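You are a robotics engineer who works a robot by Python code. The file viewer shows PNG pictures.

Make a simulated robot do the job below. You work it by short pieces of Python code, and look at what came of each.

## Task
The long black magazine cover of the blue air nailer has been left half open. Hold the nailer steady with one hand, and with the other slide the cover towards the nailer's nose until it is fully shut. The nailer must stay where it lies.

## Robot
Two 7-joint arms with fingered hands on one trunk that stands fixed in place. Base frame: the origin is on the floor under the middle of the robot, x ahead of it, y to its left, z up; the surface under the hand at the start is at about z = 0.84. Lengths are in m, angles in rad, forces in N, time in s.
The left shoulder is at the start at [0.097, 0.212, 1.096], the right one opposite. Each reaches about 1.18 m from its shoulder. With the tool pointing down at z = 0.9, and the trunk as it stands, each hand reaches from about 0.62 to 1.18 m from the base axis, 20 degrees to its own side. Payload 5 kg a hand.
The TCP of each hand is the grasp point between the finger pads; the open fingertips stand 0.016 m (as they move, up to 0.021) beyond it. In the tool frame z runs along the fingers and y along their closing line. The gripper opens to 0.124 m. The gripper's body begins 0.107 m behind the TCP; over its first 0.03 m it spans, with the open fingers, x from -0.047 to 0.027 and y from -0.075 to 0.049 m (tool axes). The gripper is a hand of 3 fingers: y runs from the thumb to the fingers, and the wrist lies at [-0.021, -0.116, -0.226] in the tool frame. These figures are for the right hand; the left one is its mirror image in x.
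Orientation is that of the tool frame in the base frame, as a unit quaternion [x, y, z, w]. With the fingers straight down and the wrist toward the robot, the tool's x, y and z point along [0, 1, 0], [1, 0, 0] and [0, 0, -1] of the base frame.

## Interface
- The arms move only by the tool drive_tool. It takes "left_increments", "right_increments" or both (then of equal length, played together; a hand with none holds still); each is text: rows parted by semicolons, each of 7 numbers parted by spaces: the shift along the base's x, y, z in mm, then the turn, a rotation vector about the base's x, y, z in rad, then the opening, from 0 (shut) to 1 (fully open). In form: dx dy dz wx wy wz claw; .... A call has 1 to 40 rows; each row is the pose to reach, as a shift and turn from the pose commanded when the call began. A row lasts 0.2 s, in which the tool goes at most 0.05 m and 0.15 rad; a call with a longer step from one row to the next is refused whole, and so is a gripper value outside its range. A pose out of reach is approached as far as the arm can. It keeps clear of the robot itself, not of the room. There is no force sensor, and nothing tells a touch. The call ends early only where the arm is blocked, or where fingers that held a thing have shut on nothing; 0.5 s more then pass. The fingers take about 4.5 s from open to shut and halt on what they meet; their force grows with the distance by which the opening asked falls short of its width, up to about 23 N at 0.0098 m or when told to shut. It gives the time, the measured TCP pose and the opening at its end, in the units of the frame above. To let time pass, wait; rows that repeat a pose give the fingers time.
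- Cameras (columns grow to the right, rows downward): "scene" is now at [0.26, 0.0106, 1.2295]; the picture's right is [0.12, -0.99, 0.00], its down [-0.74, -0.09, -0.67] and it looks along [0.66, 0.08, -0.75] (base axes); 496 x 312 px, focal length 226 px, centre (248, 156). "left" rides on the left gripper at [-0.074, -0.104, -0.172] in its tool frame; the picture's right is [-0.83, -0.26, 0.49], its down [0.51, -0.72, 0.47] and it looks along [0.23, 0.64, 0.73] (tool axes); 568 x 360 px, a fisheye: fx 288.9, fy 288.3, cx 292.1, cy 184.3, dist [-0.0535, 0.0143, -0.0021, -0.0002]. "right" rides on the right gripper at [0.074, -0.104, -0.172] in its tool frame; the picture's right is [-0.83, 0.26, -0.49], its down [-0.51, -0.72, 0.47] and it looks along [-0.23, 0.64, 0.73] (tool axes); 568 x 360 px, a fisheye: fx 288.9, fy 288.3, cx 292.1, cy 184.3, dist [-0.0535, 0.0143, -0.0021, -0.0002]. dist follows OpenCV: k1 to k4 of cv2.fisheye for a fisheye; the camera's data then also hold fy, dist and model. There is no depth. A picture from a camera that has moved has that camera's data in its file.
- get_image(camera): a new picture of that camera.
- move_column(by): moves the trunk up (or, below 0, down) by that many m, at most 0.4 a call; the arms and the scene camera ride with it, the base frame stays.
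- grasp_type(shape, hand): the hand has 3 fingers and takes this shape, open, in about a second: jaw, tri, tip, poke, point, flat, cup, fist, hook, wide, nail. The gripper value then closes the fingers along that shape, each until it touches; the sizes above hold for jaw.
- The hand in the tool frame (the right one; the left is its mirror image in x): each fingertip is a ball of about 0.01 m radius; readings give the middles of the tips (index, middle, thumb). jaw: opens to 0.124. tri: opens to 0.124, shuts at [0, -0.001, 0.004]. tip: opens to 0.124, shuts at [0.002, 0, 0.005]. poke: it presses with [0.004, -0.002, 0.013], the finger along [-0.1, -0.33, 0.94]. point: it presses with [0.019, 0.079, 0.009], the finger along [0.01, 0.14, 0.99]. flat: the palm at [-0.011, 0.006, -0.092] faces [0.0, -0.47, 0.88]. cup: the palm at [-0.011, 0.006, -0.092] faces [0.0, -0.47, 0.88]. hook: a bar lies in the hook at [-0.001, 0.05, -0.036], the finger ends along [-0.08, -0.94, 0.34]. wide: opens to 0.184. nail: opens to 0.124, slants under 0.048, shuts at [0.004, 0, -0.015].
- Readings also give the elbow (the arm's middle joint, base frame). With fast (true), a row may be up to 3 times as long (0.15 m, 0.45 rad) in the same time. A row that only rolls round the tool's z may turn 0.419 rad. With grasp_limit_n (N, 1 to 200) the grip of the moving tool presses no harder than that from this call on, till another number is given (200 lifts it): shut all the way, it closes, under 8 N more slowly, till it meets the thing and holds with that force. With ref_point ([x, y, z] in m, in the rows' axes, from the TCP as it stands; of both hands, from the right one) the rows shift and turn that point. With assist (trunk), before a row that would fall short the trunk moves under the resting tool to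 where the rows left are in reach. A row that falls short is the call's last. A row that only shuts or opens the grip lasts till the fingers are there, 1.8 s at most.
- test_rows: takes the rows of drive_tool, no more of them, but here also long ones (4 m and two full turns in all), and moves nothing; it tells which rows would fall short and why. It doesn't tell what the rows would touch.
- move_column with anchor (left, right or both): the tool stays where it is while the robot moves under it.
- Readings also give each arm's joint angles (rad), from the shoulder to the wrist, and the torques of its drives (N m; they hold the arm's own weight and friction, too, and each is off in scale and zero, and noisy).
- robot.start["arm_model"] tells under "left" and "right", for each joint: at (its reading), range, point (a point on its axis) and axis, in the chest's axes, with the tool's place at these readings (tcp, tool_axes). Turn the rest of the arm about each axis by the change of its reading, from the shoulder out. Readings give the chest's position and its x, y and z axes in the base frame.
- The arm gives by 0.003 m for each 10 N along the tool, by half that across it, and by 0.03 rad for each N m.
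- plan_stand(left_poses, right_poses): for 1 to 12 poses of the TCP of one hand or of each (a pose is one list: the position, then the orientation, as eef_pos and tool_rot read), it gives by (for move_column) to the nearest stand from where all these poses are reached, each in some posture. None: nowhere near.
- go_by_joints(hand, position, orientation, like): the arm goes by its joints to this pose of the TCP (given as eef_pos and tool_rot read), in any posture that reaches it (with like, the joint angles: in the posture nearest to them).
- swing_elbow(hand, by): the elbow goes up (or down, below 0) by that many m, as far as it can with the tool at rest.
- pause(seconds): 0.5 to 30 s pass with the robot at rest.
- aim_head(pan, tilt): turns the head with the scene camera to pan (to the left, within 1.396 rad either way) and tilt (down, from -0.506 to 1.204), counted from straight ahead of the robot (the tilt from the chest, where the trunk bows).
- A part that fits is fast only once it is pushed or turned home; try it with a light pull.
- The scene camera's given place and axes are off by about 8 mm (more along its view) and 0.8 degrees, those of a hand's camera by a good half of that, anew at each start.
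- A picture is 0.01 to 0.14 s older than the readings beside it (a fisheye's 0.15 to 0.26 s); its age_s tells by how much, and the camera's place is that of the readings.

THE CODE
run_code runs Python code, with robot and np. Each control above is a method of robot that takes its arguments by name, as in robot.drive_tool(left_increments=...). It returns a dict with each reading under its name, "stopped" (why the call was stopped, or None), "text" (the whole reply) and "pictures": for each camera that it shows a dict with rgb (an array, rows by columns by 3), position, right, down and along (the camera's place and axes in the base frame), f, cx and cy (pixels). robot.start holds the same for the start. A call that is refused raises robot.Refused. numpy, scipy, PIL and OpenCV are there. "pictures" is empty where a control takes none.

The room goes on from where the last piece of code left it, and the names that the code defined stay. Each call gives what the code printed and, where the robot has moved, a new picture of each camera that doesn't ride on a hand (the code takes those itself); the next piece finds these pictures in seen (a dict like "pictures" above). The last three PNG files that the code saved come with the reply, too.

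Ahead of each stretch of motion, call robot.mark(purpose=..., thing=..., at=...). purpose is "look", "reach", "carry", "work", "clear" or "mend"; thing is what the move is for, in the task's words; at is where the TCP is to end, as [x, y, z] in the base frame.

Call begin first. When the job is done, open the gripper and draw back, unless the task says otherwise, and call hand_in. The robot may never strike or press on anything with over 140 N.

Request:
begin()

```text
The code runs in /workdir/runs/start0.
time_s: 0.0
left_eef_pos: [0.8194, 0.2732, 1.0602]
left_tool_rot: [0.707, 0.707, 0.0, -0.001]
left_width: 0.1235
left_shape: jaw
left_fingertips: [[-0.0093, 0.0714, 0.0044], [0.0159, 0.0714, 0.0052], [-0.0002, -0.0719, 0.0013]]
left_joint angles: [1.695, 0.49, -0.288, 1.765, 0.623, -2.011, 0.38]
left_joint torques: [45.66, 6.27, 11.79, 8.09, -0.24, 1.52, -0.03]
left_elbow: [0.4899, 0.4283, 0.9229]
right_eef_pos: [0.5667, -0.3236, 1.1674]
right_tool_rot: [0.707, 0.707, 0.001, 0.001]
right_width: 0.1238
right_shape: jaw
right_fingertips: [[0.0087, 0.0713, 0.0039], [-0.0168, 0.0719, 0.0043], [0.0, -0.0724, 0.0024]]
right_joint angles: [1.963, 1.091, -0.466, 2.204, -1.712, 2.009, -2.272]
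right_joint torques: [24.33, 5.77, 11.5, -4.38, -0.65, -0.96, 0.13]
right_elbow: [0.3331, -0.632, 1.0758]
trunk travel left (down, up): [-0.285, 0.278]
chest position: [0.0801, -0.0003, 1.109]
chest axes: [[0.8123, -0.0002, -0.5832], [0.0002, 1.0, 0.0], [0.5832, -0.0001, 0.8123]]
head pan, tilt: [0.126, 0.841]
at 0 s; pictures: scene
```

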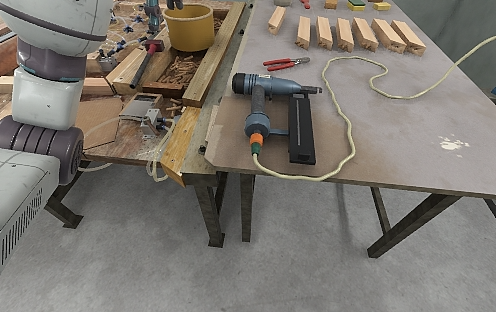

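```python
from PIL import Image
import cv2, json
print(robot.start.keys())
print(robot.start['arm_model'])
pics={}
for c in ['scene','left','right']:
    r=robot.get_image(camera=c)
    p=r['pictures'][c]; pics[c]=p
    print(c,{k:v for k,v in p.items() if k!='rgb'})
im=Image.fromarray(pics['scene']['rgb']).crop((200,40,360,200)).resize((1120,1120),Image.BICUBIC); im.save('s.png')
Image.fromarray(pics['left']['rgb']).resize((1136,720),Image.BICUBIC).save('l.png')
Image.fromarray(pics['right']['rgb']).resize((1136,720),Image.BICUBIC).save('r.png')
```

```text
dict_keys(['stopped', 'text', 'time_s', 'left_eef_pos', 'left_tool_rot', 'left_width', 'left_shape', 'left_fingertips', 'left_joint angles', 'left_joint torques', 'left_elbow', 'right_eef_pos', 'right_tool_rot', 'right_width', 'right_shape', 'right_fingertips', 'right_joint angles', 'right_joint torques', 'right_elbow', 'trunk travel left (down, up)', 'chest position', 'chest axes', 'head pan, tilt', 'pictures', 'arm_model'])
{'left': {'at': [1.69541, 0.49009, -0.28798, 1.76383, 0.62361, -2.00975, 0.38118], 'range': [[-1.15192, 2.96706], [-0.40143, 2.56563], [-2.56563, 2.56563], [0.03491, 2.51327], [-2.86234, 2.86234], [-2.00713, 2.00713], [-3.00197, 3.00197]], 'point': [[0.02, 0.1279, 0.0], [0.02, 0.2117, 0.0], [0.1456, 0.2793, 0.0157], [0.4393, 0.4279, 0.0872], [0.4484, 0.3952, 0.229], [0.4019, 0.2942, 0.508], [0.4544, 0.2942, 0.4916]], 'axis': [[0.0, -1.0, 0.0], [-0.1243, 0.0, 0.9922], [-0.8755, -0.4707, -0.1097], [0.4831, -0.846, -0.2258], [0.1548, 0.3363, -0.9289], [-0.1111, -0.9284, -0.3546], [-0.9544, 0.0001, 0.2986]], 'slides': [False, False, False, False, False, False, False], 'tcp': [0.6274, 0.2728, 0.3921], 'tool_axes': [[0.0, 1.0, -0.0004], [0.8128, 0.0003, 0.5825], [0.5825, -0.0003, -0.8128]]}, 'right':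 {'at': [1.96367, 1.09153, -0.46548, 2.20383, -1.71234, 2.00922, -2.2719], 'range': [[-1.15192, 2.96706], [-0.40143, 2.56563], [-2.56563, 2.56563], [0.03491, 2.51327], [-2.86234, 2.86234], [-2.00713, 2.00713], [-3.00197, 3.00197]], 'point': [[0.02, -0.128, 0.0], [0.02, -0.2117, 0.0], [0.0811, -0.3391, 0.0253], [0.2247, -0.6288, 0.1196], [0.2049, -0.5523, 0.2421], [0.1355, -0.3446, 0.4475], [0.188, -0.3446, 0.4312]], 'axis': [[0.0, -1.0, 0.0], [0.3828, 0.0, -0.9238], [0.426, -0.8873, 0.1765], [-0.9044, -0.4121, 0.111], [-0.2312, 0.6918, 0.6841], [-0.2275, 0.6452, -0.7294], [0.9546, 0.0, -0.2978]], 'slides': [False, False, False, False, False, False, False], 'tcp': [0.3611, -0.3233, 0.3319], 'tool_axes': [[0.0001, 1.0, 0.0002], [0.8124, -0.0002, 0.5832], [0.5832, 0.0001, -0.8124]]}}
scene {'position': array([0.26  , 0.0106, 1.2295]), 'right': array([ 0.1243, -0.9922,  0.    ]), 'down': array([-0.74  , -0.0927, -0.6662]), 'along': array([ 0.661 ,  0.0828, -0.7458]), 'f': 226.0, 'cx': 248.0, 'cy': 156.0, 'age_s': 0.035}
left {'position': array([0.7151, 0.1998, 1.2337]), 'right': array([-0.2619, -0.8294, -0.4934]), 'down': array([-0.722 ,  0.5076, -0.4702]), 'along': array([ 0.6405,  0.233 , -0.7317]), 'f': 288.9, 'cx': 292.1, 'cy': 184.3, 'fy': 288.3, 'dist': array([-0.0535,  0.0143, -0.0021, -0.0002]), 'model': 'fisheye', 'age_s': 0.197}
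right {'position': array([ 0.4627, -0.2495,  1.339 ]), 'right': array([ 0.2623, -0.8305,  0.4914]), 'down': array([-0.7213, -0.507 , -0.4719]), 'along': array([ 0.641 , -0.2307, -0.732 ]), 'f': 288.9, 'cx': 292.1, 'cy': 184.3, 'fy': 288.3, 'dist': array([-0.0535,  0.0143, -0.0021, -0.0002]), 'model': 'fisheye', 'age_s': 0.184}
at 0 s; pictures: s.png, l.png, r.png
```

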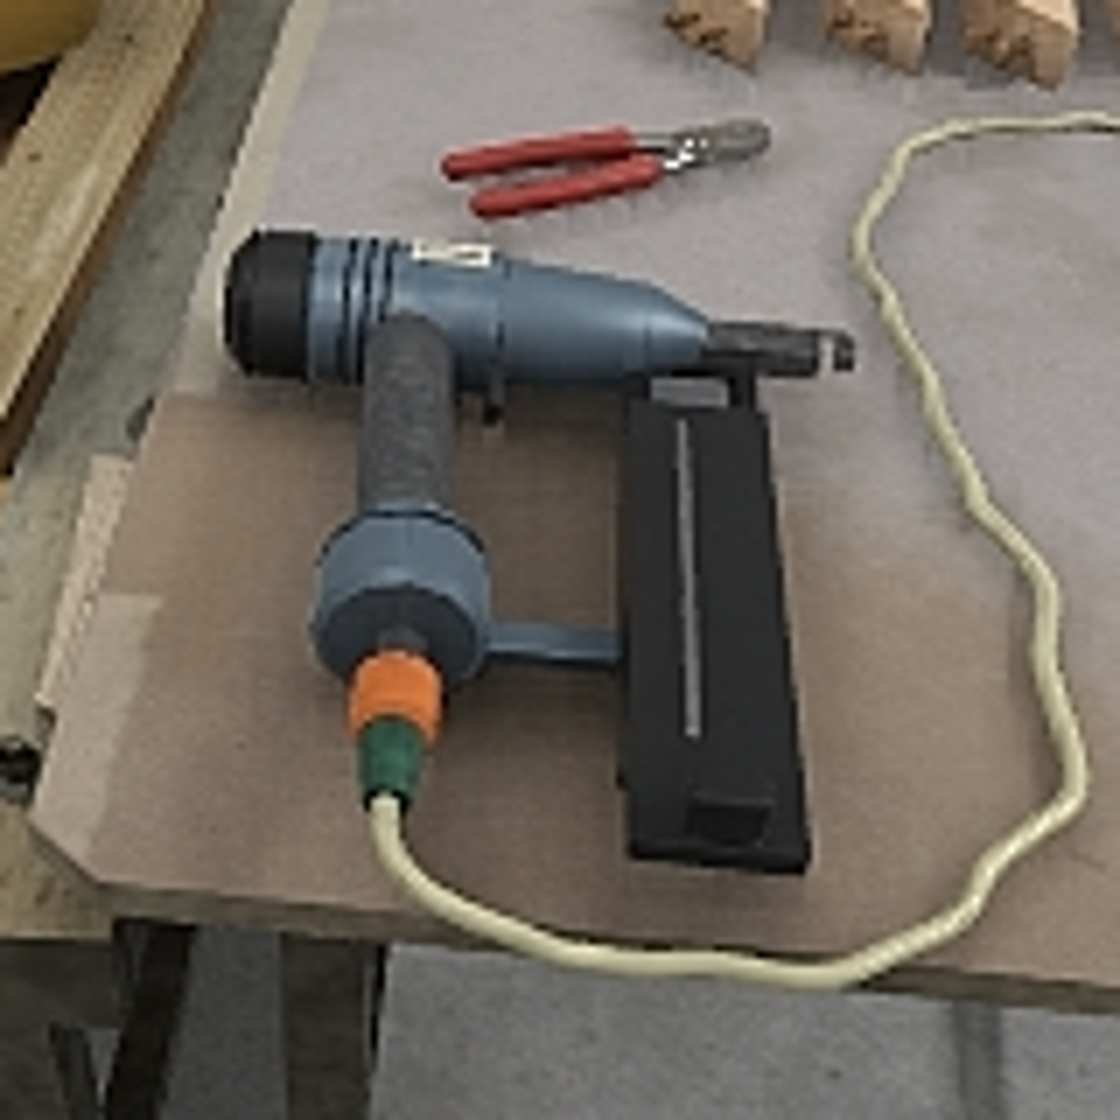

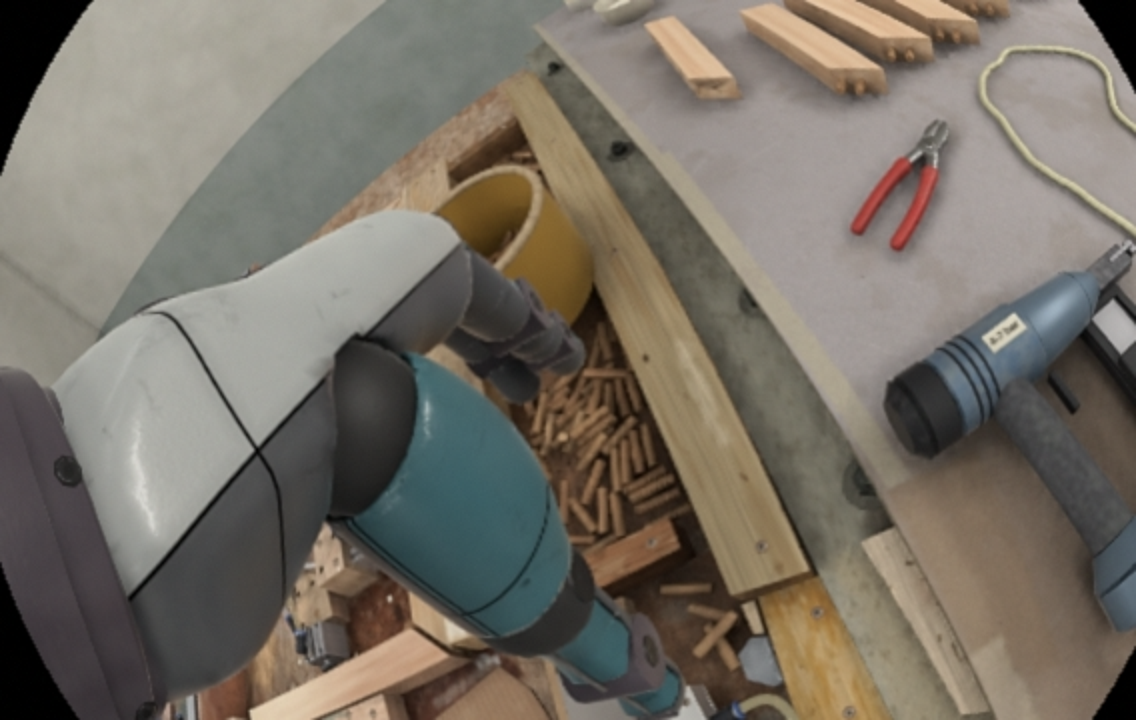

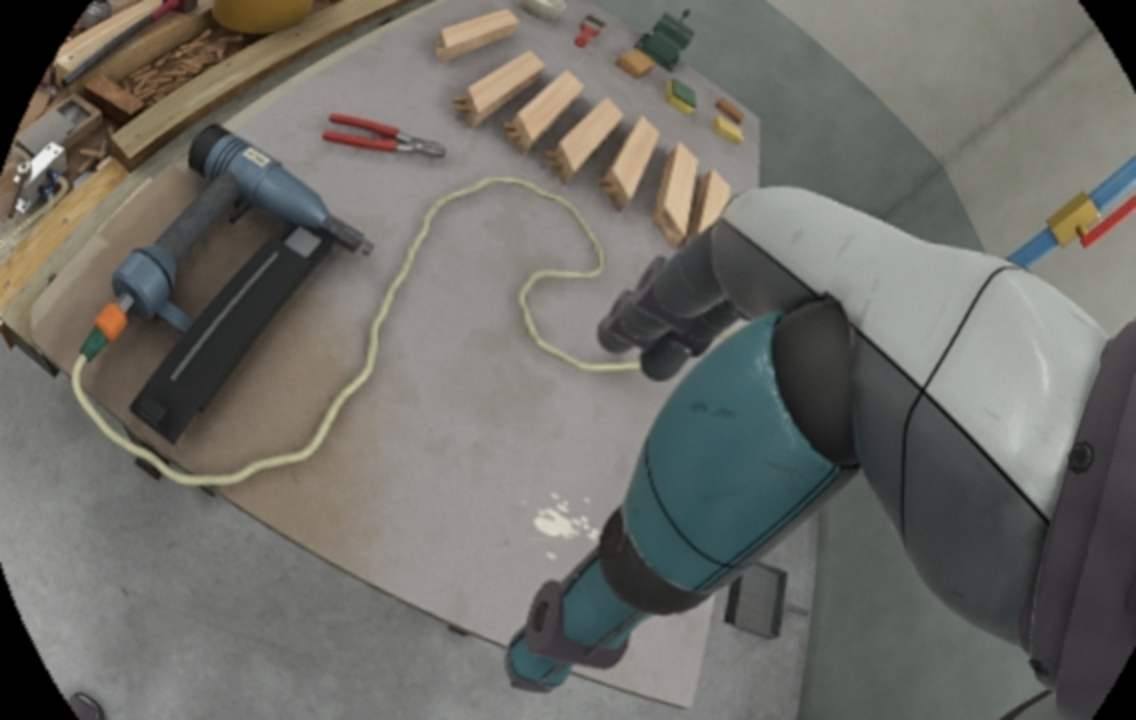

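```python
def grab(c,n=6):
    acc=[]
    for i in range(n):
        p=robot.get_image(camera=c)['pictures'][c]; acc.append(p['rgb'].astype(float))
    p=dict(p); p['rgb']=np.mean(acc,0); return p
def crop(p,box,s,name,gamma=0.6,grid=10):
    x0,y0,x1,y1=box
    a=(np.clip(p['rgb']/255.,0,1)**gamma*255).astype(np.float32)[y0:y1,x0:x1]
    a=np.clip(cv2.resize(a,None,fx=s,fy=s,interpolation=cv2.INTER_CUBIC),0,255).astype(np.uint8).copy()
    if grid:
        for x in range((x0//grid+1)*grid,x1,grid):
            X=int((x-x0+.5)*s); cv2.line(a,(X,0),(X,8),(255,255,0),1); cv2.putText(a,str(x),(X-12,20),0,0.4,(255,255,0),1)
        for y in range((y0//grid+1)*grid,y1,grid):
            Y=int((y-y0+.5)*s); cv2.line(a,(0,Y),(8,Y),(255,255,0),1); cv2.putText(a,str(y),(10,Y+4),0,0.4,(255,255,0),1)
    Image.fromarray(a).save(name)
    return a
for c in pics: pics[c]=grab(c)
crop(pics['scene'],(270,70,335,175),10,'s.png')
crop(pics['right'],(30,50,200,230),6,'r.png')
crop(pics['left'],(430,100,568,330),5,'l.png')
```

```text
at 0 s; pictures: s.png, r.png, l.png
```

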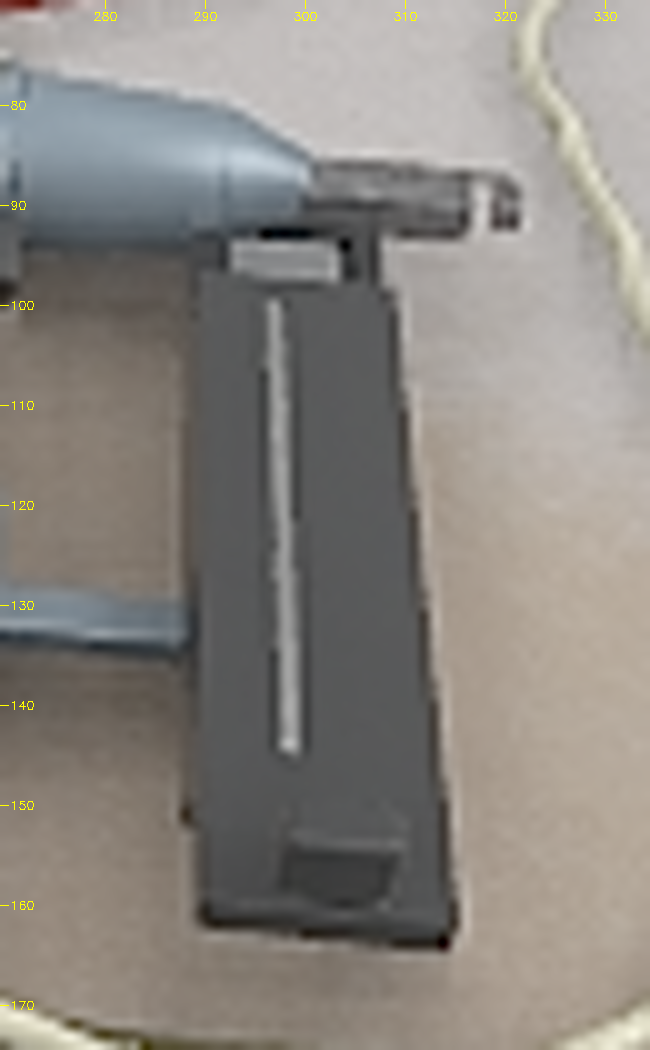

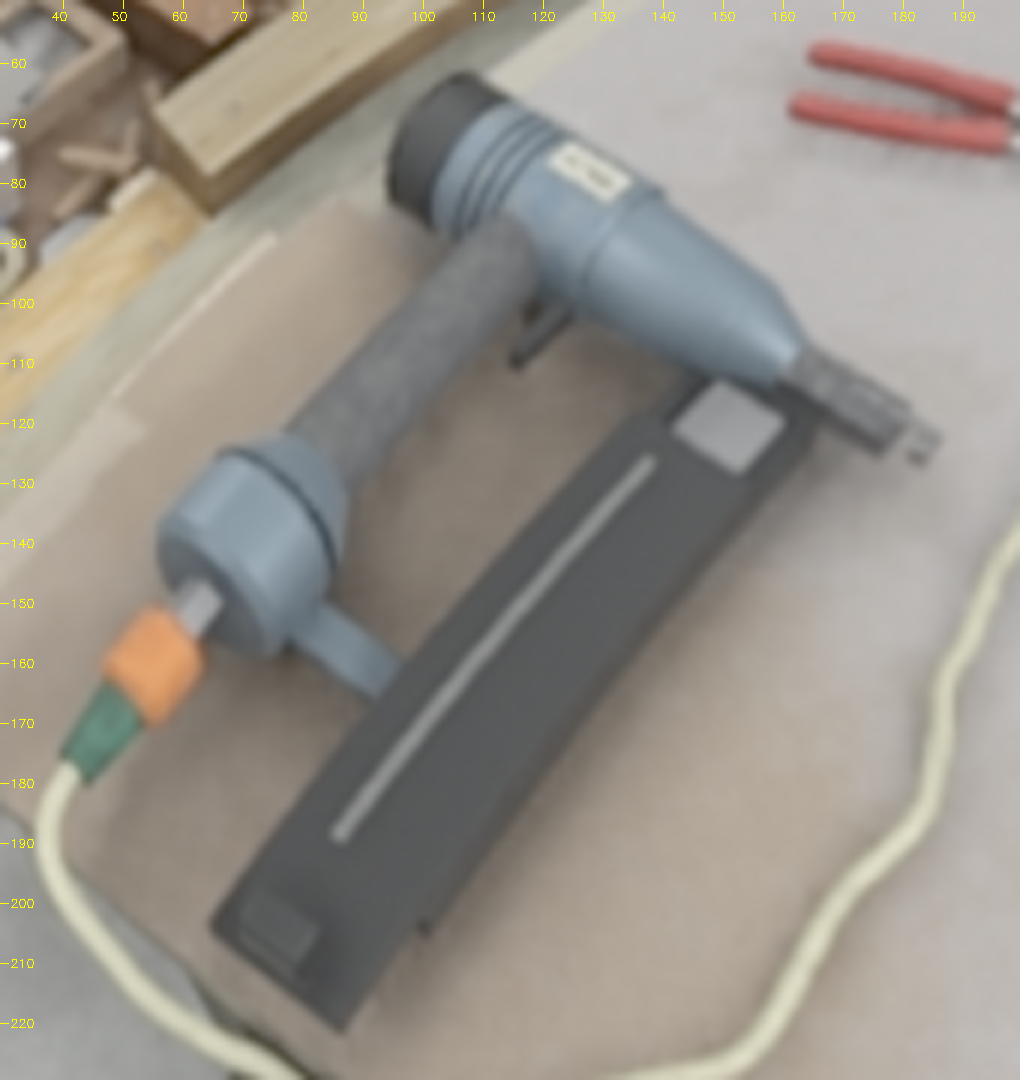

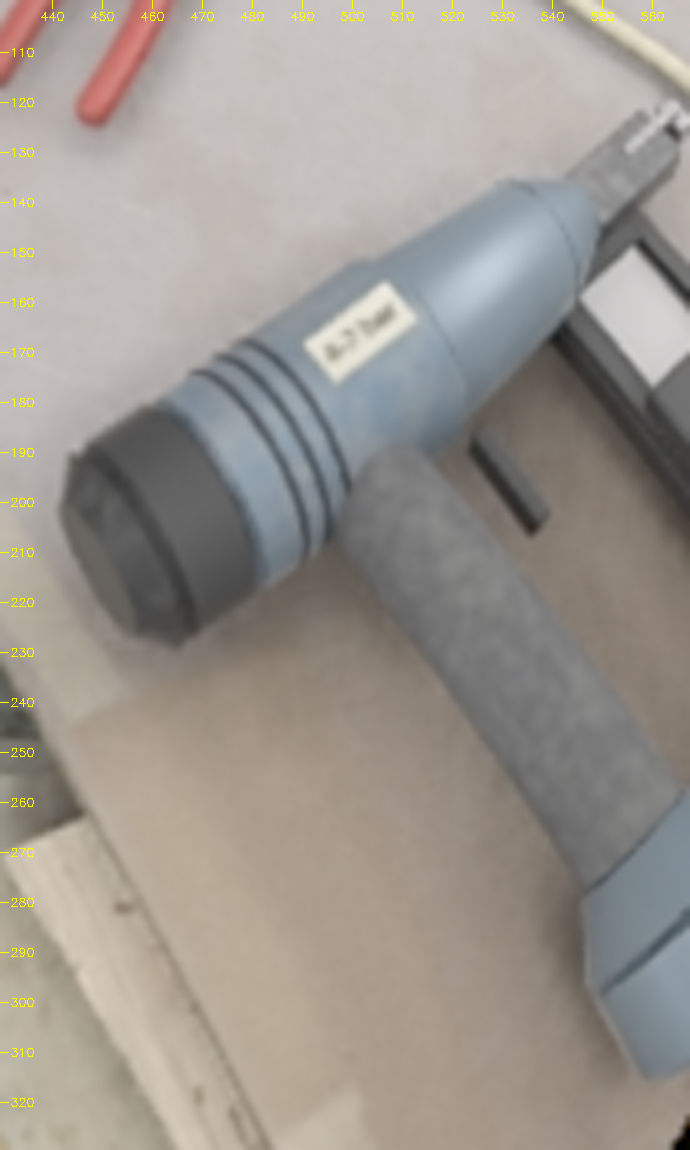

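```python
def ray(p,uv):
    u,v=uv
    if p.get('model')=='fisheye':
        K=np.array([[p['f'],0,p['cx']],[0,p['fy'],p['cy']],[0,0,1.]])
        x,y=cv2.fisheye.undistortPoints(np.array([[[u,v]]],float),K,np.array(p['dist'],float))[0,0]
    else:
        x,y=(u-p['cx'])/p['f'],(v-p['cy'])/p['f']
    d=x*p['right']+y*p['down']+p['along']; return np.array(p['position']),d/np.linalg.norm(d)
def proj(p,X):
    X=np.atleast_2d(X)-p['position']; c=np.stack([X@p['right'],X@p['down'],X@p['along']],1)
    if p.get('model')=='fisheye':
        r=np.hypot(c[:,0],c[:,1]); th=np.arctan2(r,c[:,2]); k=p['dist']
        td=th*(1+k[0]*th**2+k[1]*th**4+k[2]*th**6+k[3]*th**8)
        return np.stack([p['cx']+p['f']*td*c[:,0]/r,p['cy']+p['fy']*td*c[:,1]/r],1)
    return np.stack([p['cx']+p['f']*c[:,0]/c[:,2],p['cy']+p['f']*c[:,1]/c[:,2]],1)
def tri(obs):
    A=np.zeros((3,3));b=np.zeros(3)
    for p,uv in obs:
        o,d=ray(p,uv); M=np.eye(3)-np.outer(d,d); A+=M; b+=M@o
    X=np.linalg.solve(A,b)
    return X,[np.round(proj(p,X)[0]-uv,1).tolist() for p,uv in obs]
def onz(p,uv,z):
    o,d=ray(p,uv); return o+d*(z-o[2])/d[2]
np.set_printoptions(precision=4,suppress=True)
S,L,R=pics['scene'],pics['left'],pics['right']
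def cs(x,y): return (270+x/10-.5,70+y/10-.5)
def cr(x,y): return (30+x/6-.5,50+y/6-.5)
def cl(x,y): return (430+x/5-.5,100+y/5-.5)
def cs0(x,y): return (200+x/7-.5,40+y/7-.5)
def c2(x,y): return (x/2-.5,y/2-.5)
P={
'label':[(S,cs0(451,253)),(R,cr(590,173)),(L,cl(360,332))],
'trigger tip':[(S,cs0(493,412)),(R,cr(517,362)),(L,cl(540,520))],
'plier1':[(S,cs0(446,166)),(R,cr(813,53)),(L,c2(857,229))],
'plier2':[(S,cs0(475,205)),(R,cr(794,105)),(L,c2(898,245))],
'stripe far':[(S,cs(274,298)),(R,cr(653,458))],
'stripe near':[(S,cs(290,753)),(R,cr(336,840))],
'cover rear L':[(S,cs(200,900)),(R,cr(210,921))],
'cover rear R':[(S,cs(457,922)),(R,cr(338,1025))],
'tab top':[(S,cs(347,833)),(R,cr(277,925))],
'orange':[(S,cs0(396,700)),(R,cr(153,665))],
'green end':[(S,cs0(386,800)),(R,cr(72,770))],
'nose tip':[(S,cs(505,203)),(R,cr(924,445))],
'brown corner':[(S,cs0(163,395)),(R,cr(340,201)),(L,cl(75,735))],
'nail far R':[(S,cs(337,241)),(R,cr(785,423)),(L,cl(636,248))],
'nail far L':[(S,cs(232,240)),(R,cr(720,380)),(L,cl(580,300))],
}
for k,o in P.items(): print(k,*tri(o))
```

```text
label [0.8473 0.0378 0.9102] [[0.6, -0.3], [-1.6, 1.1], [-1.2, -2.1]]
trigger tip [0.7832 0.0144 0.8812] [[0.9, -0.4], [-1.7, 0.9], [-1.2, -1.5]]
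plier1 [1.0229 0.05   0.8593] [[0.9, 0.0], [-1.5, 0.7], [-1.4, -1.6]]
plier2 [0.9853 0.0327 0.8601] [[1.0, -0.2], [-1.7, 0.9], [-1.5, -1.6]]
stripe far [ 0.7833 -0.0544  0.8829] [[-0.0, -0.0], [0.0, 0.1]]
stripe near [ 0.612  -0.0547  0.8834] [[0.1, 0.1], [-0.0, -0.1]]
cover rear L [ 0.5693 -0.0359  0.8815] [[0.0, 0.1], [-0.0, -0.1]]
cover rear R [ 0.5687 -0.0876  0.882 ] [[0.3, 0.3], [-0.1, -0.5]]
tab top [ 0.5762 -0.0623  0.8984] [[-0.1, -0.2], [0.0, 0.3]]
orange [0.6209 0.0377 0.8796] [[0.0, 0.1], [-0.0, -0.1]]
green end [0.5779 0.0364 0.8797] [[0.0, 0.0], [-0.0, -0.0]]
nose tip [ 0.8599 -0.1239  0.8697] [[-0.1, -0.1], [0.0, 0.2]]
brown corner [0.8195 0.1522 0.8531] [[1.0, -0.1], [-2.0, 0.9], [-1.3, -2.3]]
nail far R [ 0.8263 -0.0774  0.8756] [[1.3, -0.3], [-2.0, 0.8], [-1.4, -1.4]]
nail far L [ 0.8265 -0.0476  0.8746] [[1.0, -0.7], [-2.0, 1.5], [-1.5, -1.7]]
at 0 s; pictures: none, as the robot has not moved
```

```python
from scipy.spatial.transform import Rotation as Rot
def ortho(p,z,name,xr=(0.52,0.92),yr=(-0.16,0.16),res=0.0004,gamma=0.6):
    xs=np.arange(xr[1],xr[0],-res); ys=np.arange(yr[1],yr[0],-res)
    X,Y=np.meshgrid(xs,ys,indexing='ij')
    uv=proj(p,np.stack([X.ravel(),Y.ravel(),np.full(X.size,z)],1)).reshape(*X.shape,2).astype(np.float32)
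    a=cv2.remap(((p['rgb']/255.)**gamma*255).astype(np.float32),uv[...,0],uv[...,1],cv2.INTER_CUBIC)
    a=np.clip(a,0,255).astype(np.uint8).copy()
    for x in np.arange(np.ceil(xr[0]/.02)*.02,xr[1],.02):
        r=int((xr[1]-x)/res); cv2.putText(a,'%.2f'%x,(2,r+4),0,0.4,(255,255,0),1)
        for y in np.arange(np.ceil(yr[0]/.02)*.02,yr[1],.02):
            c=int((yr[1]-y)/res); cv2.circle(a,(c,r),1,(255,255,0),-1)
    for y in np.arange(np.ceil(yr[0]/.02)*.02,yr[1],.02):
        c=int((yr[1]-y)/res); cv2.putText(a,'%.2f'%y,(c-16,12),0,0.35,(255,255,0),1)
    if name: Image.fromarray(a).save(name)
    return a
Image.fromarray(np.hstack([ortho(S,0.882,None),ortho(R,0.882,None)])).save('o.png')
R0=Rot.from_matrix(np.array([[0,1,0],[1,0,0],[0,0,-1.]]).T)
def ori(yaw,tilt=0,roll=0):
    # tilt>0: fingers point forward (away from the wrist), before the yaw
    return Rot.from_euler('z',yaw,degrees=True)*Rot.from_euler('x',roll,degrees=True)*Rot.from_euler('y',-tilt,degrees=True)*R0
st=robot.start
def row(hand,pos,rot,claw,st):
    d=(np.array(pos)-np.array(st[hand+'_eef_pos']))*1000
    w=(rot*Rot.from_quat(st[hand+'_tool_rot']).inv()).as_rotvec()
    return ' '.join('%.4f'%v for v in [*d,*w,claw])
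for yaw,tilt in [(0,0),(30,0),(45,15),(60,0),(60,20),(90,0),(90,20)]:
    o=ori(yaw,tilt)
    rows=';'.join([row('right',[0.545,-0.062,0.95],o,0.5,st),row('right',[0.545,-0.062,0.893],o,0.5,st),row('right',[0.61,-0.062,0.893],o,0.5,st)])
    print('R',yaw,tilt,robot.test_rows(right_increments=rows)['text'])
for yaw,tilt in [(-90,0),(-90,15),(-90,30)]:
    o=ori(yaw,tilt)
    rows=';'.join([row('left',[0.74,0.037,0.97],o,0.5,st),row('left',[0.74,0.037,0.878],o,0.5,st)])
    print('L',yaw,tilt,robot.test_rows(left_increments=rows)['text'])
```

```text
R 0 0 every row is in reach
right fingertips at the last pose, as now bent (base frame): [[0.682, -0.053, 0.888], [0.683, -0.078, 0.887], [0.539, -0.062, 0.891]]
R 30 0 every row is in reach
right fingertips at the last pose, as now bent (base frame): [[0.668, -0.018, 0.888], [0.681, -0.04, 0.887], [0.548, -0.098, 0.891]]
R 45 15 right hand would fall short: row 1, 2 (row 1: joint 4 at its end (1 is at the shoulder); short by 0.086 m and 0.209 rad; another posture of the arm reaches the last pose; with assist the robot looks for a place from which the rows are in reach)
right fingertips at the last pose, as now bent (base frame): [[0.654, -0.006, 0.907], [0.672, -0.023, 0.906], [0.562, -0.11, 0.872]]
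R 60 0 every row is in reach
right fingertips at the last pose, as now bent (base frame): [[0.639, 0.004, 0.888], [0.661, -0.007, 0.887], [0.575, -0.124, 0.891]]
R 60 20 every row is in reach
right fingertips at the last pose, as now bent (base frame): [[0.637, 0.002, 0.913], [0.659, -0.01, 0.912], [0.577, -0.12, 0.866]]
R 90 0 right hand would fall short: row 1, 2, 3 (row 1: joint 7 at its end (1 is at the shoulder); short by 0.099 m and 0.471 rad; another posture of the arm reaches the last pose; with assist the robot looks for a place from which the rows are in reach)
right fingertips at the last pose, as now bent (base frame): [[0.602, 0.009, 0.888], [0.627, 0.01, 0.887], [0.611, -0.134, 0.891]]
R 90 20 right hand would fall short: row 1, 2, 3 (row 1: joint 7 at its end (1 is at the shoulder); short by 0.117 m and 0.559 rad; another posture of the arm reaches the last pose; with assist the robot looks for a place from which the rows are in reach)
right fingertips at the last pose, as now bent (base frame): [[0.602, 0.006, 0.913], [0.627, 0.008, 0.912], [0.611, -0.129, 0.866]]
L -90 0 every row is in reach
left fingertips at the last pose, as now bent (base frame): [[0.731, -0.034, 0.874], [0.756, -0.034, 0.873], [0.74, 0.109, 0.876]]
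L -90 15 every row is in reach
left fingertips at the last pose, as now bent (base frame): [[0.731, -0.033, 0.893], [0.756, -0.033, 0.892], [0.74, 0.106, 0.858]]
L -90 30 every row is in reach
left fingertips at the last pose, as now bent (base frame): [[0.731, -0.027, 0.91], [0.756, -0.027, 0.909], [0.74, 0.098, 0.84]]
at 0 s; pictures: scene, o.png
```

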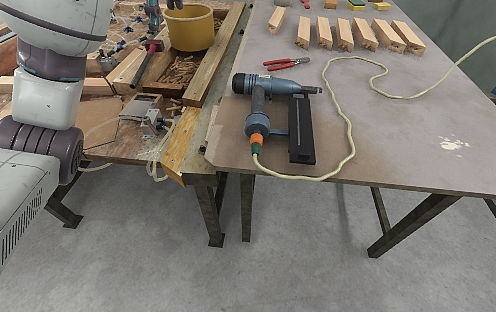

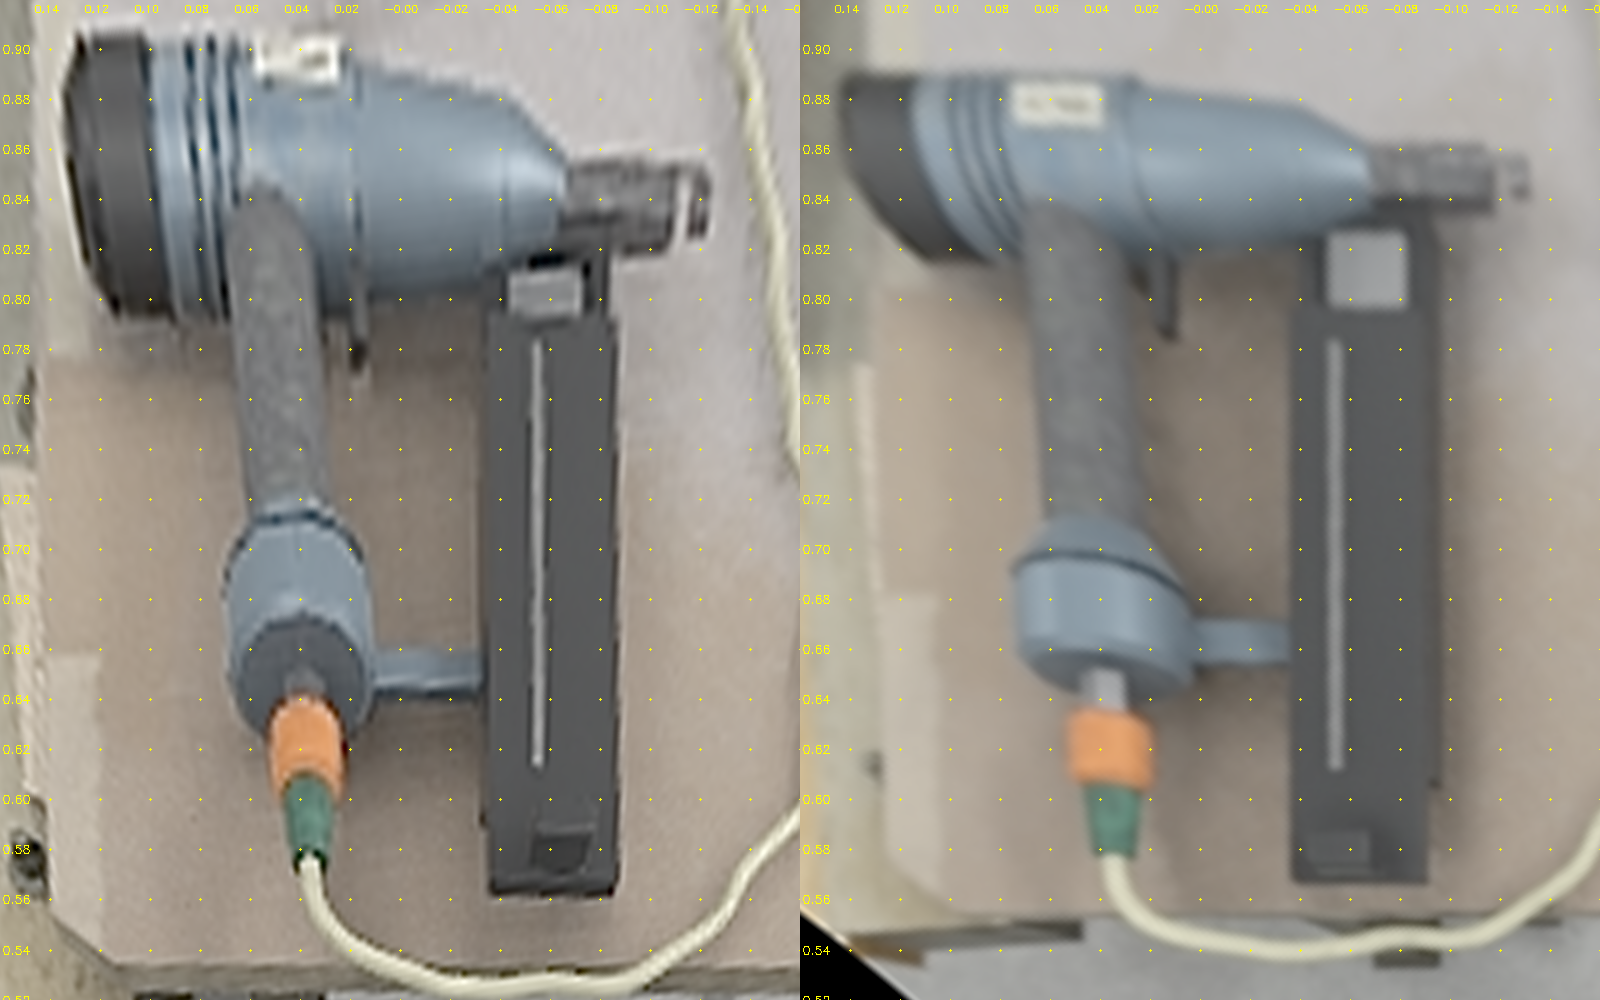

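```python
from scipy.optimize import least_squares
AM=robot.start['arm_model']
def fk(hand,q,st):
    m=AM[hand]; Rm=np.eye(3); t=np.zeros(3); pts=[];axs=[]
    for i in range(7):
        p=np.array(m['point'][i]); a=np.array(m['axis'][i]); a=a/np.linalg.norm(a)
        pts.append(Rm@p+t); axs.append(Rm@a)
        Ri=Rot.from_rotvec(a*(q[i]-m['at'][i])).as_matrix()
        t=Rm@(p-Ri@p)+t; Rm=Rm@Ri
    C=np.array(st['chest axes']).T; c=np.array(st['chest position'])
    return C@(Rm@np.array(m['tcp'])+t)+c, C@Rm@np.array(m['tool_axes']).T, np.array(pts)@C.T+c, np.array(axs)@C.T
def ik(hand,pos,rot,q0,st):
    rg=np.array(AM[hand]['range'])
    def f(q):
        p,Rm,_,_=fk(hand,q,st)
        return np.r_[(p-pos)*10,(Rot.from_matrix(Rm)*rot.inv()).as_rotvec()*3,(q-q0)*0.02]
    r=least_squares(f,np.clip(q0,rg[:,0]+1e-3,rg[:,1]-1e-3),bounds=(rg[:,0],rg[:,1])); return r.x,np.linalg.norm(r.fun[:6])
def sim(hand,way,st,n=8):
    q=np.array(st[hand+'_joint angles']); p0=np.array(st[hand+'_eef_pos']); r0=Rot.from_quat(st[hand+'_tool_rot'])
    for p1,r1 in way:
        w=(r1*r0.inv()).as_rotvec()
        for s in np.linspace(0,1,n+1)[1:]:
            q,e=ik(hand,p0+s*(np.array(p1)-p0),Rot.from_rotvec(w*s)*r0,q,st)
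        print(hand,np.round(q,2),'err %.3f'%e,'elbow',fk(hand,q,st)[2][3],'wrist',fk(hand,q,st)[2][5])
        p0,r0=np.array(p1),r1
for t in (0,10): sim('left',[([0.738,0.044,0.97],ori(-86,t)),([0.738,0.044,0.878],ori(-86,t))],st)
for y,t in [(60,20),(55,10),(45,5),(30,0)]:
    print(y,t); sim('right',[([0.54,-0.062,0.95],ori(y,t)),([0.55,-0.062,0.893],ori(y,t)),([0.61,-0.062,0.893],ori(y,t))],st)
for uv in [(85,157),(160,166),(183,183),(140,105),(150,130),(100,100)]: print(uv,onz(S,uv,0.84))
```

```text
left [ 1.6   0.26 -0.37  1.69  1.28 -1.96 -0.53] err 0.000 elbow [0.5021 0.3201 0.8655] wrist [0.7512 0.161  1.1956]
left [ 1.46  0.28 -0.4   1.72  1.21 -1.87 -0.62] err 0.000 elbow [0.4636 0.3325 0.8134] wrist [0.7512 0.161  1.1036]
left [ 1.53  0.25 -0.28  1.72  1.34 -1.87 -0.56] err 0.000 elbow [0.4847 0.3221 0.8383] wrist [0.7486 0.1983 1.172 ]
left [ 1.39  0.27 -0.29  1.73  1.28 -1.79 -0.67] err 0.000 elbow [0.443  0.331  0.7879] wrist [0.7486 0.1983 1.08  ]
60 20
right [ 1.32  0.9  -0.49  2.47 -1.85  1.18 -2.94] err 0.000 elbow [ 0.3217 -0.5754  0.8797] wrist [ 0.4654 -0.2337  1.1223]
right [ 1.24  0.95 -0.57  2.45 -1.93  1.05 -3.  ] err 0.000 elbow [ 0.2922 -0.5893  0.8749] wrist [ 0.4754 -0.2337  1.0653]
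right [ 1.62  1.05 -0.99  2.3  -1.85  0.81 -3.  ] err 0.000 elbow [ 0.3272 -0.6132  0.9711] wrist [ 0.5354 -0.2337  1.0653]
55 10
right [ 1.5   0.84 -0.61  2.46 -1.88  1.4  -2.78] err 0.000 elbow [ 0.372  -0.5541  0.9046] wrist [ 0.4695 -0.1997  1.1519]
right [ 1.38  0.86 -0.64  2.44 -1.99  1.32 -2.84] err 0.000 elbow [ 0.3422 -0.5606  0.8778] wrist [ 0.4795 -0.1997  1.0949]
right [ 1.42  0.81 -0.66  2.3  -1.97  1.3  -2.94] err 0.000 elbow [ 0.3644 -0.5432  0.8768] wrist [ 0.5395 -0.1997  1.0949]
45 5
right [ 1.59  0.8  -0.69  2.47 -1.97  1.55 -2.55] err 0.000 elbow [ 0.4008 -0.5393  0.923 ] wrist [ 0.4595 -0.1725  1.1645]
right [ 1.48  0.83 -0.74  2.46 -2.08  1.46 -2.61] err 0.000 elbow [ 0.3717 -0.5482  0.894 ] wrist [ 0.4695 -0.1725  1.1075]
right [ 1.51  0.79 -0.75  2.32 -2.07  1.43 -2.7 ] err 0.000 elbow [ 0.3881 -0.5343  0.8945] wrist [ 0.5295 -0.1725  1.1075]
30 0
right [ 1.7   0.74 -0.79  2.48 -2.04  1.75 -2.25] err 0.000 elbow [ 0.4345 -0.5159  0.9442] wrist [ 0.4503 -0.1384  1.1755]
right [ 1.59  0.77 -0.85  2.47 -2.17  1.66 -2.3 ] err 0.000 elbow [ 0.4075 -0.5275  0.9134] wrist [ 0.4603 -0.1384  1.1185]
right [ 1.61  0.75 -0.86  2.33 -2.17  1.6  -2.4 ] err 0.000 elbow [ 0.4175 -0.5185  0.9155] wrist [ 0.5203 -0.1384  1.1185]
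(85, 157) [0.5555 0.4257 0.84  ]
(160, 166) [0.5513 0.2442 0.84  ]
(183, 183) [0.5133 0.1791 0.84  ]
(140, 105) [0.7627 0.3886 0.84  ]
(150, 130) [0.6629 0.3154 0.84  ]
(100, 100) [0.7717 0.5173 0.84  ]
at 0 s; pictures: none, as the robot has not moved
```

```python
def ik_e(hand,pos,rot,q0,st,ez):
    rg=np.array(AM[hand]['range'])
    def f(q):
        p,Rm,pts,_=fk(hand,q,st)
        return np.r_[(p-pos)*10,(Rot.from_matrix(Rm)*rot.inv()).as_rotvec()*3,(q-q0)*0.005,(pts[3,2]-ez)*2]
    r=least_squares(f,np.clip(q0,rg[:,0]+1e-3,rg[:,1]-1e-3),bounds=(rg[:,0],rg[:,1])); return r.x,np.linalg.norm(r.fun[:6])
q=np.array([1.6,0.26,-0.37,1.69,1.28,-1.96,-0.53])
for ez in (0.9,0.95,1.0,1.03,1.06):
    q,e=ik_e('left',np.array([0.738,0.044,0.97]),ori(-86,0),q,st,ez)
    q2,e2=ik('left',np.array([0.738,0.044,0.878]),ori(-86,0),q,st)
    print(ez,np.round(q,2),round(e,4),fk('left',q,st)[2][3],'| grasp',np.round(q2,2),fk('left',q2,st)[2][3],fk('left',q2,st)[2][4])
crop(S,(0,0,250,260),4,'s.png',gamma=0.8,grid=20);
```

```text
0.9 [ 1.67  0.39 -0.53  1.69  1.42 -1.8  -0.49] 0.0 [0.5013 0.3766 0.9   ] | grasp [ 1.54  0.42 -0.56  1.72  1.35 -1.71 -0.57] [0.4676 0.3884 0.8503] [0.5783 0.3237 0.9198]
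0.95 [ 1.78  0.52 -0.74  1.69  1.57 -1.63 -0.48] 0.0 [0.4978 0.4289 0.95  ] | grasp [ 1.65  0.55 -0.77  1.72  1.5  -1.53 -0.55] [0.471  0.4396 0.9031] [0.5807 0.3609 0.9581]
1.0 [ 1.9   0.61 -0.94  1.69  1.69 -1.48 -0.48] 0.0 [0.4929 0.4632 1.    ] | grasp [ 1.78  0.64 -0.98  1.72  1.62 -1.38 -0.54] [0.473  0.4724 0.9553] [0.5822 0.3848 0.9961]
1.03 [ 1.98  0.65 -1.06  1.69  1.75 -1.4  -0.5 ] 0.0 [0.4895 0.4779 1.03  ] | grasp [ 1.87  0.68 -1.1   1.72  1.68 -1.3  -0.55] [0.4738 0.486  0.9864] [0.5828 0.3947 1.0187]
1.06 [ 2.06  0.69 -1.18  1.69  1.82 -1.32 -0.51] 0.0 [0.4859 0.4889 1.06  ] | grasp [ 1.95  0.71 -1.23  1.72  1.75 -1.22 -0.56] [0.4743 0.4959 1.0174] [0.5831 0.4019 1.0412]
at 0 s; pictures: s.png
```

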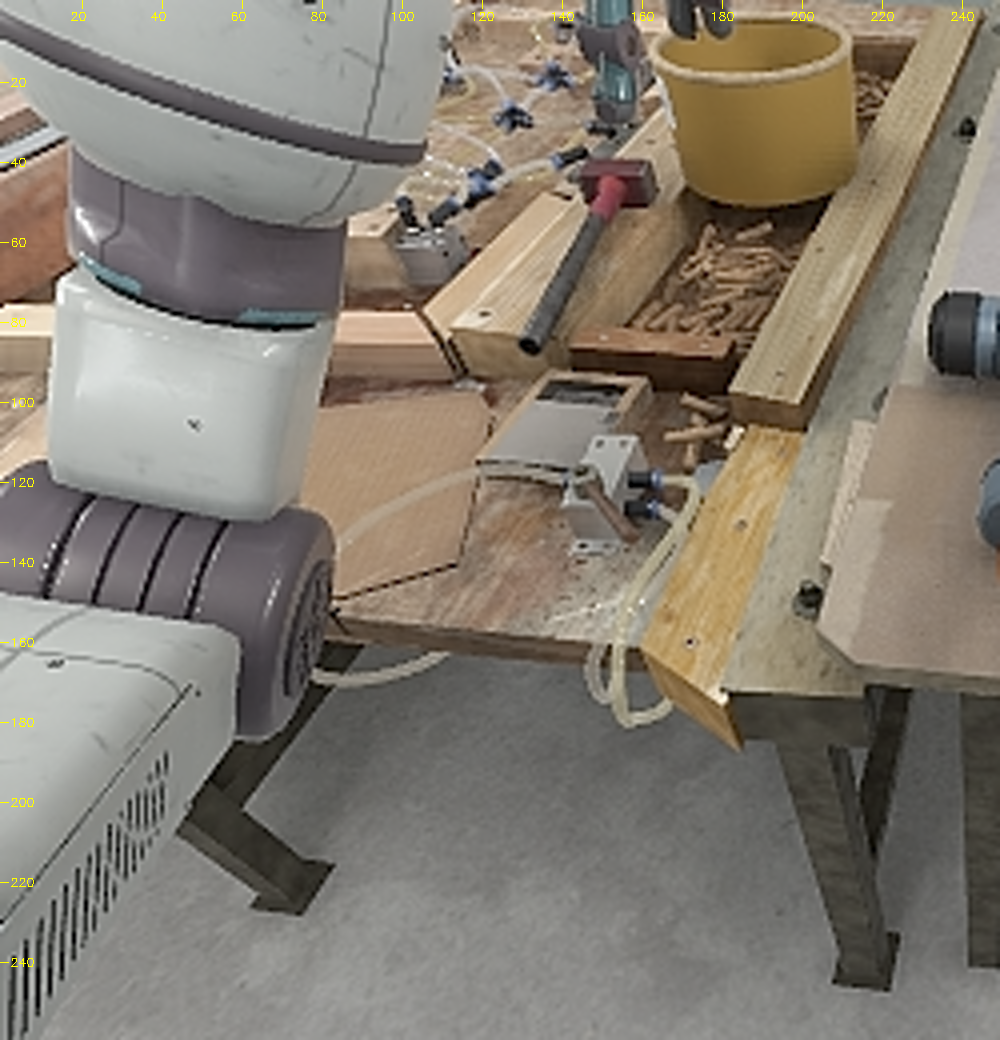

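```python
hovL=np.array([0.738,0.044,0.98]); oL=ori(-86,0)
qL,e=ik_e('left',hovL,oL,np.array([1.9,0.61,-0.94,1.69,1.69,-1.48,-0.48]),st,1.02)
q0=np.array(st['left_joint angles'])
zs=[fk('left',q0+s*(qL-q0),st)[0] for s in np.linspace(0,1,6)]
print(np.array(zs))
assert min(z[2] for z in zs)>0.97
robot.mark(purpose='reach',thing='the blue air nailer (its handle)',at=[0.738,0.044,0.88])
st=robot.go_by_joints(hand='left',position=hovL.tolist(),orientation=oL.as_quat().tolist(),like=qL.tolist())
print(st['text'])
L2=grab('left'); S2=grab('scene'); R2=grab('right')
crop(L2,(0,0,568,360),2,'l.png',gamma=0.7,grid=40); crop(R2,(0,0,284,240),4,'r.png',gamma=0.7,grid=20); crop(S2,(160,0,360,190),5,'s.png',gamma=0.7,grid=20);
```

```text
[[0.818  0.2723 1.0614]
 [0.8164 0.2118 1.0538]
 [0.8052 0.1576 1.0388]
 [0.7864 0.1113 1.0193]
 [0.7629 0.0735 0.9988]
 [0.738  0.044  0.98  ]]
time_s: 2.4
left_eef_pos: [0.7383, 0.044, 0.9811]
left_tool_rot: [0.999, 0.035, 0.002, -0.002]
left_width: 0.1237
left_shape: jaw
left_fingertips: [[-0.0093, 0.0714, 0.0044], [0.0169, 0.0719, 0.0048], [-0.0002, -0.0719, 0.0013]]
left_joint angles: [1.927, 0.616, -0.953, 1.691, 1.7, -1.477, -0.478]
left_joint torques: [45.14, 2.89, 19.05, 4.82, 0.83, 1.44, -0.03]
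left_elbow: [0.4963, 0.4656, 1.0105]
right_eef_pos: [0.5667, -0.3236, 1.1674]
right_tool_rot: [0.707, 0.707, 0.001, 0.001]
right_width: 0.1238
right_shape: jaw
right_fingertips: [[0.0087, 0.0713, 0.0039], [-0.0168, 0.0719, 0.0043], [0.0, -0.0724, 0.0024]]
right_joint angles: [1.962, 1.093, -0.466, 2.204, -1.712, 2.007, -2.272]
right_joint torques: [24.54, 6.58, 11.4, -4.31, -0.67, -1.03, 0.04]
right_elbow: [0.3299, -0.6278, 1.0728]
trunk travel left (down, up): [-0.285, 0.278]
chest position: [0.0805, -0.001, 1.1087]
chest axes: [[0.8128, 0.0, -0.5826], [0.0, 1.0, 0.0001], [0.5826, 0.0, 0.8128]]
head pan, tilt: [0.126, 0.841]
at 2 s; pictures: scene, l.png, r.png, s.png
```

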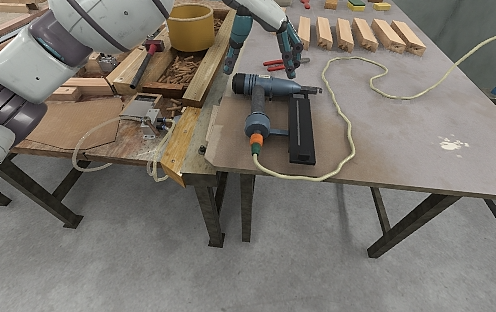

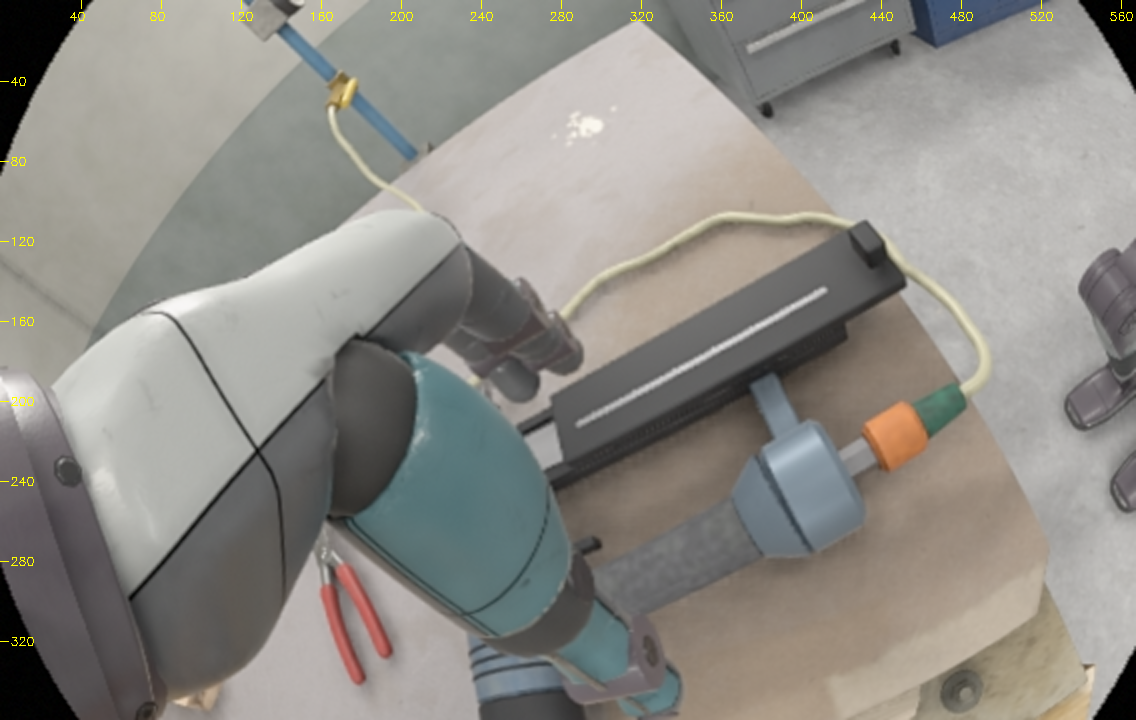

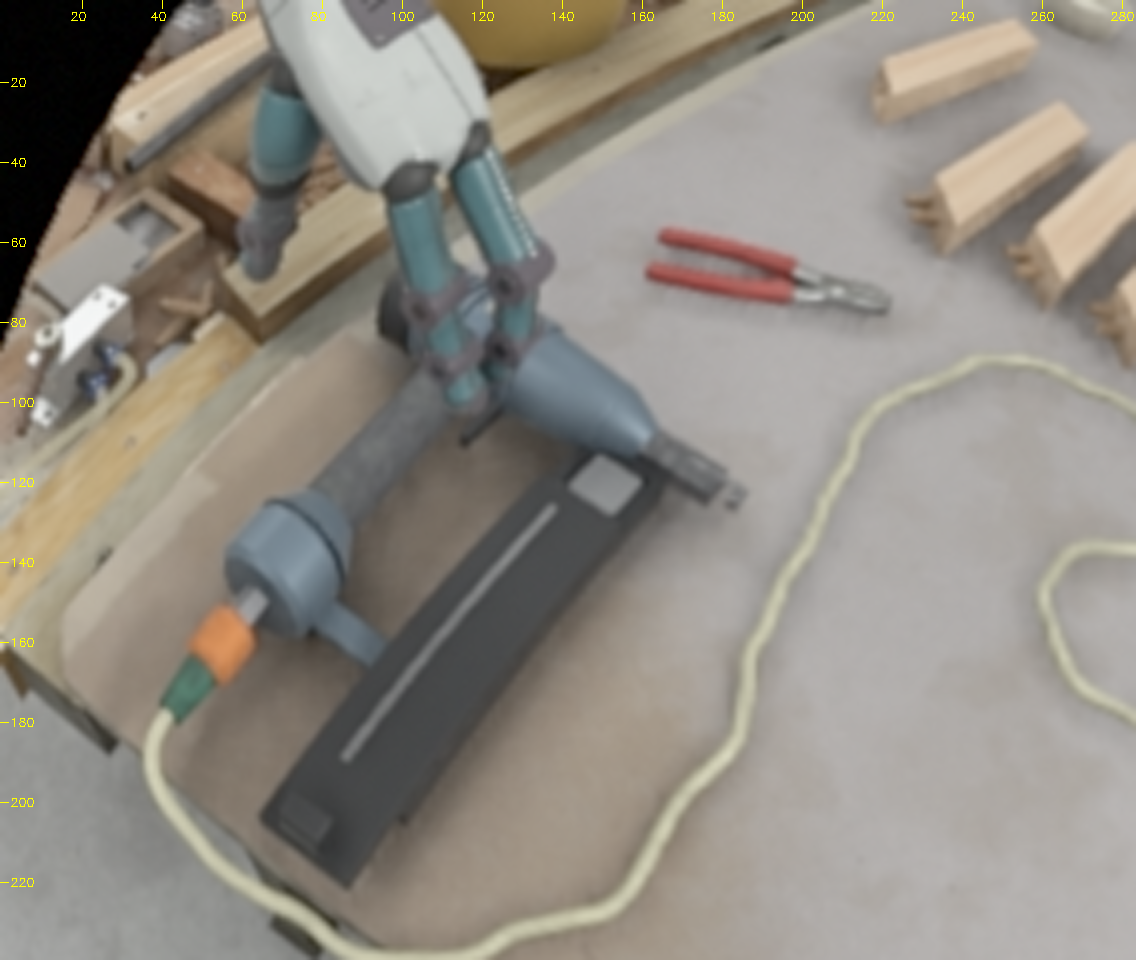

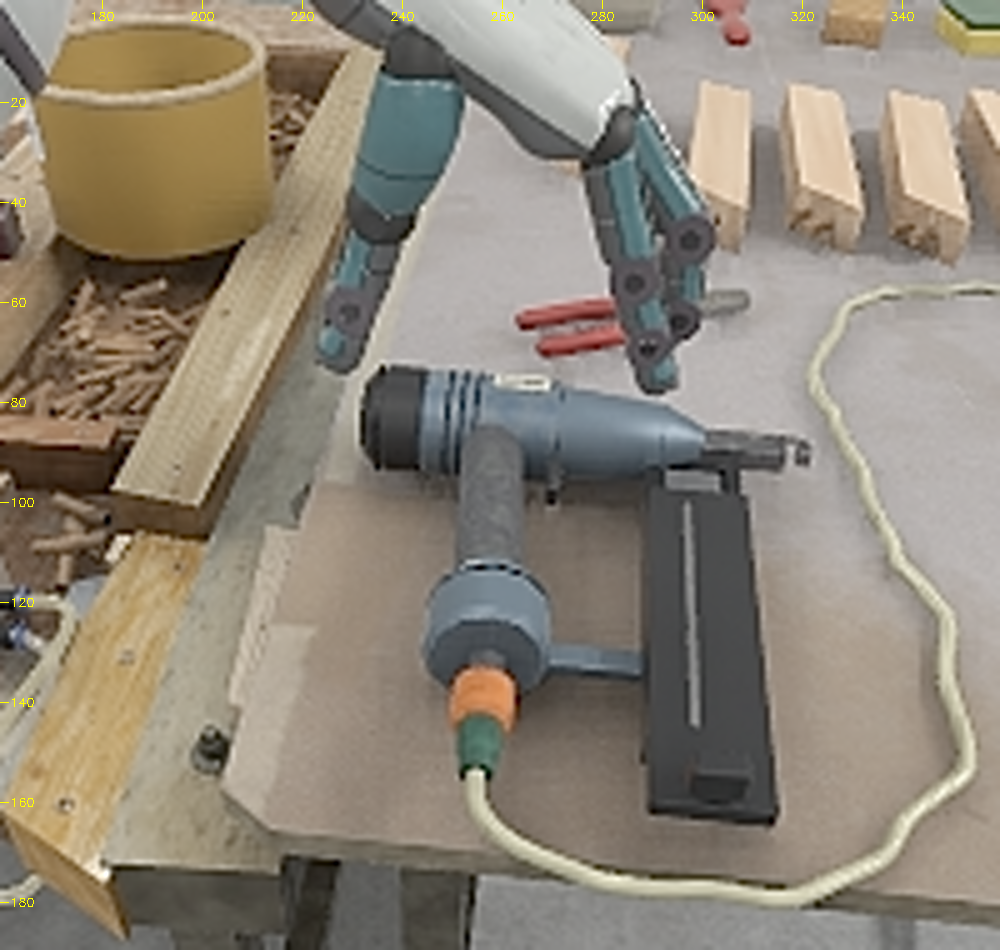

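```python
crop(L2,(380,95,500,255),7,'a.png',gamma=0.6,grid=10); crop(L2,(250,170,410,330),6,'b.png',gamma=0.6,grid=10);
def tips(hand,st): return np.array(st[hand+'_eef_pos'])+Rot.from_quat(st[hand+'_tool_rot']).apply(st[hand+'_fingertips'])
T=tips('left',st); print(T)
for n,p in (('S',S2),('R',R2),('L',L2)): print(n,proj(p,T))
```

```text
[[ 0.734  -0.0279  0.9764]
 [ 0.7602 -0.0265  0.9761]
 [ 0.7331  0.1157  0.9801]]
S [[291.9308  75.367 ]
 [291.2781  69.6855]
 [227.7972  70.0192]]
R [[115.2559 101.2268]
 [124.226   92.4994]
 [ 64.9429  67.3649]]
L [[277.0405 170.5503]
 [253.9701 185.1945]
 [315.3271 331.2793]]
at 2 s; pictures: a.png, b.png
```

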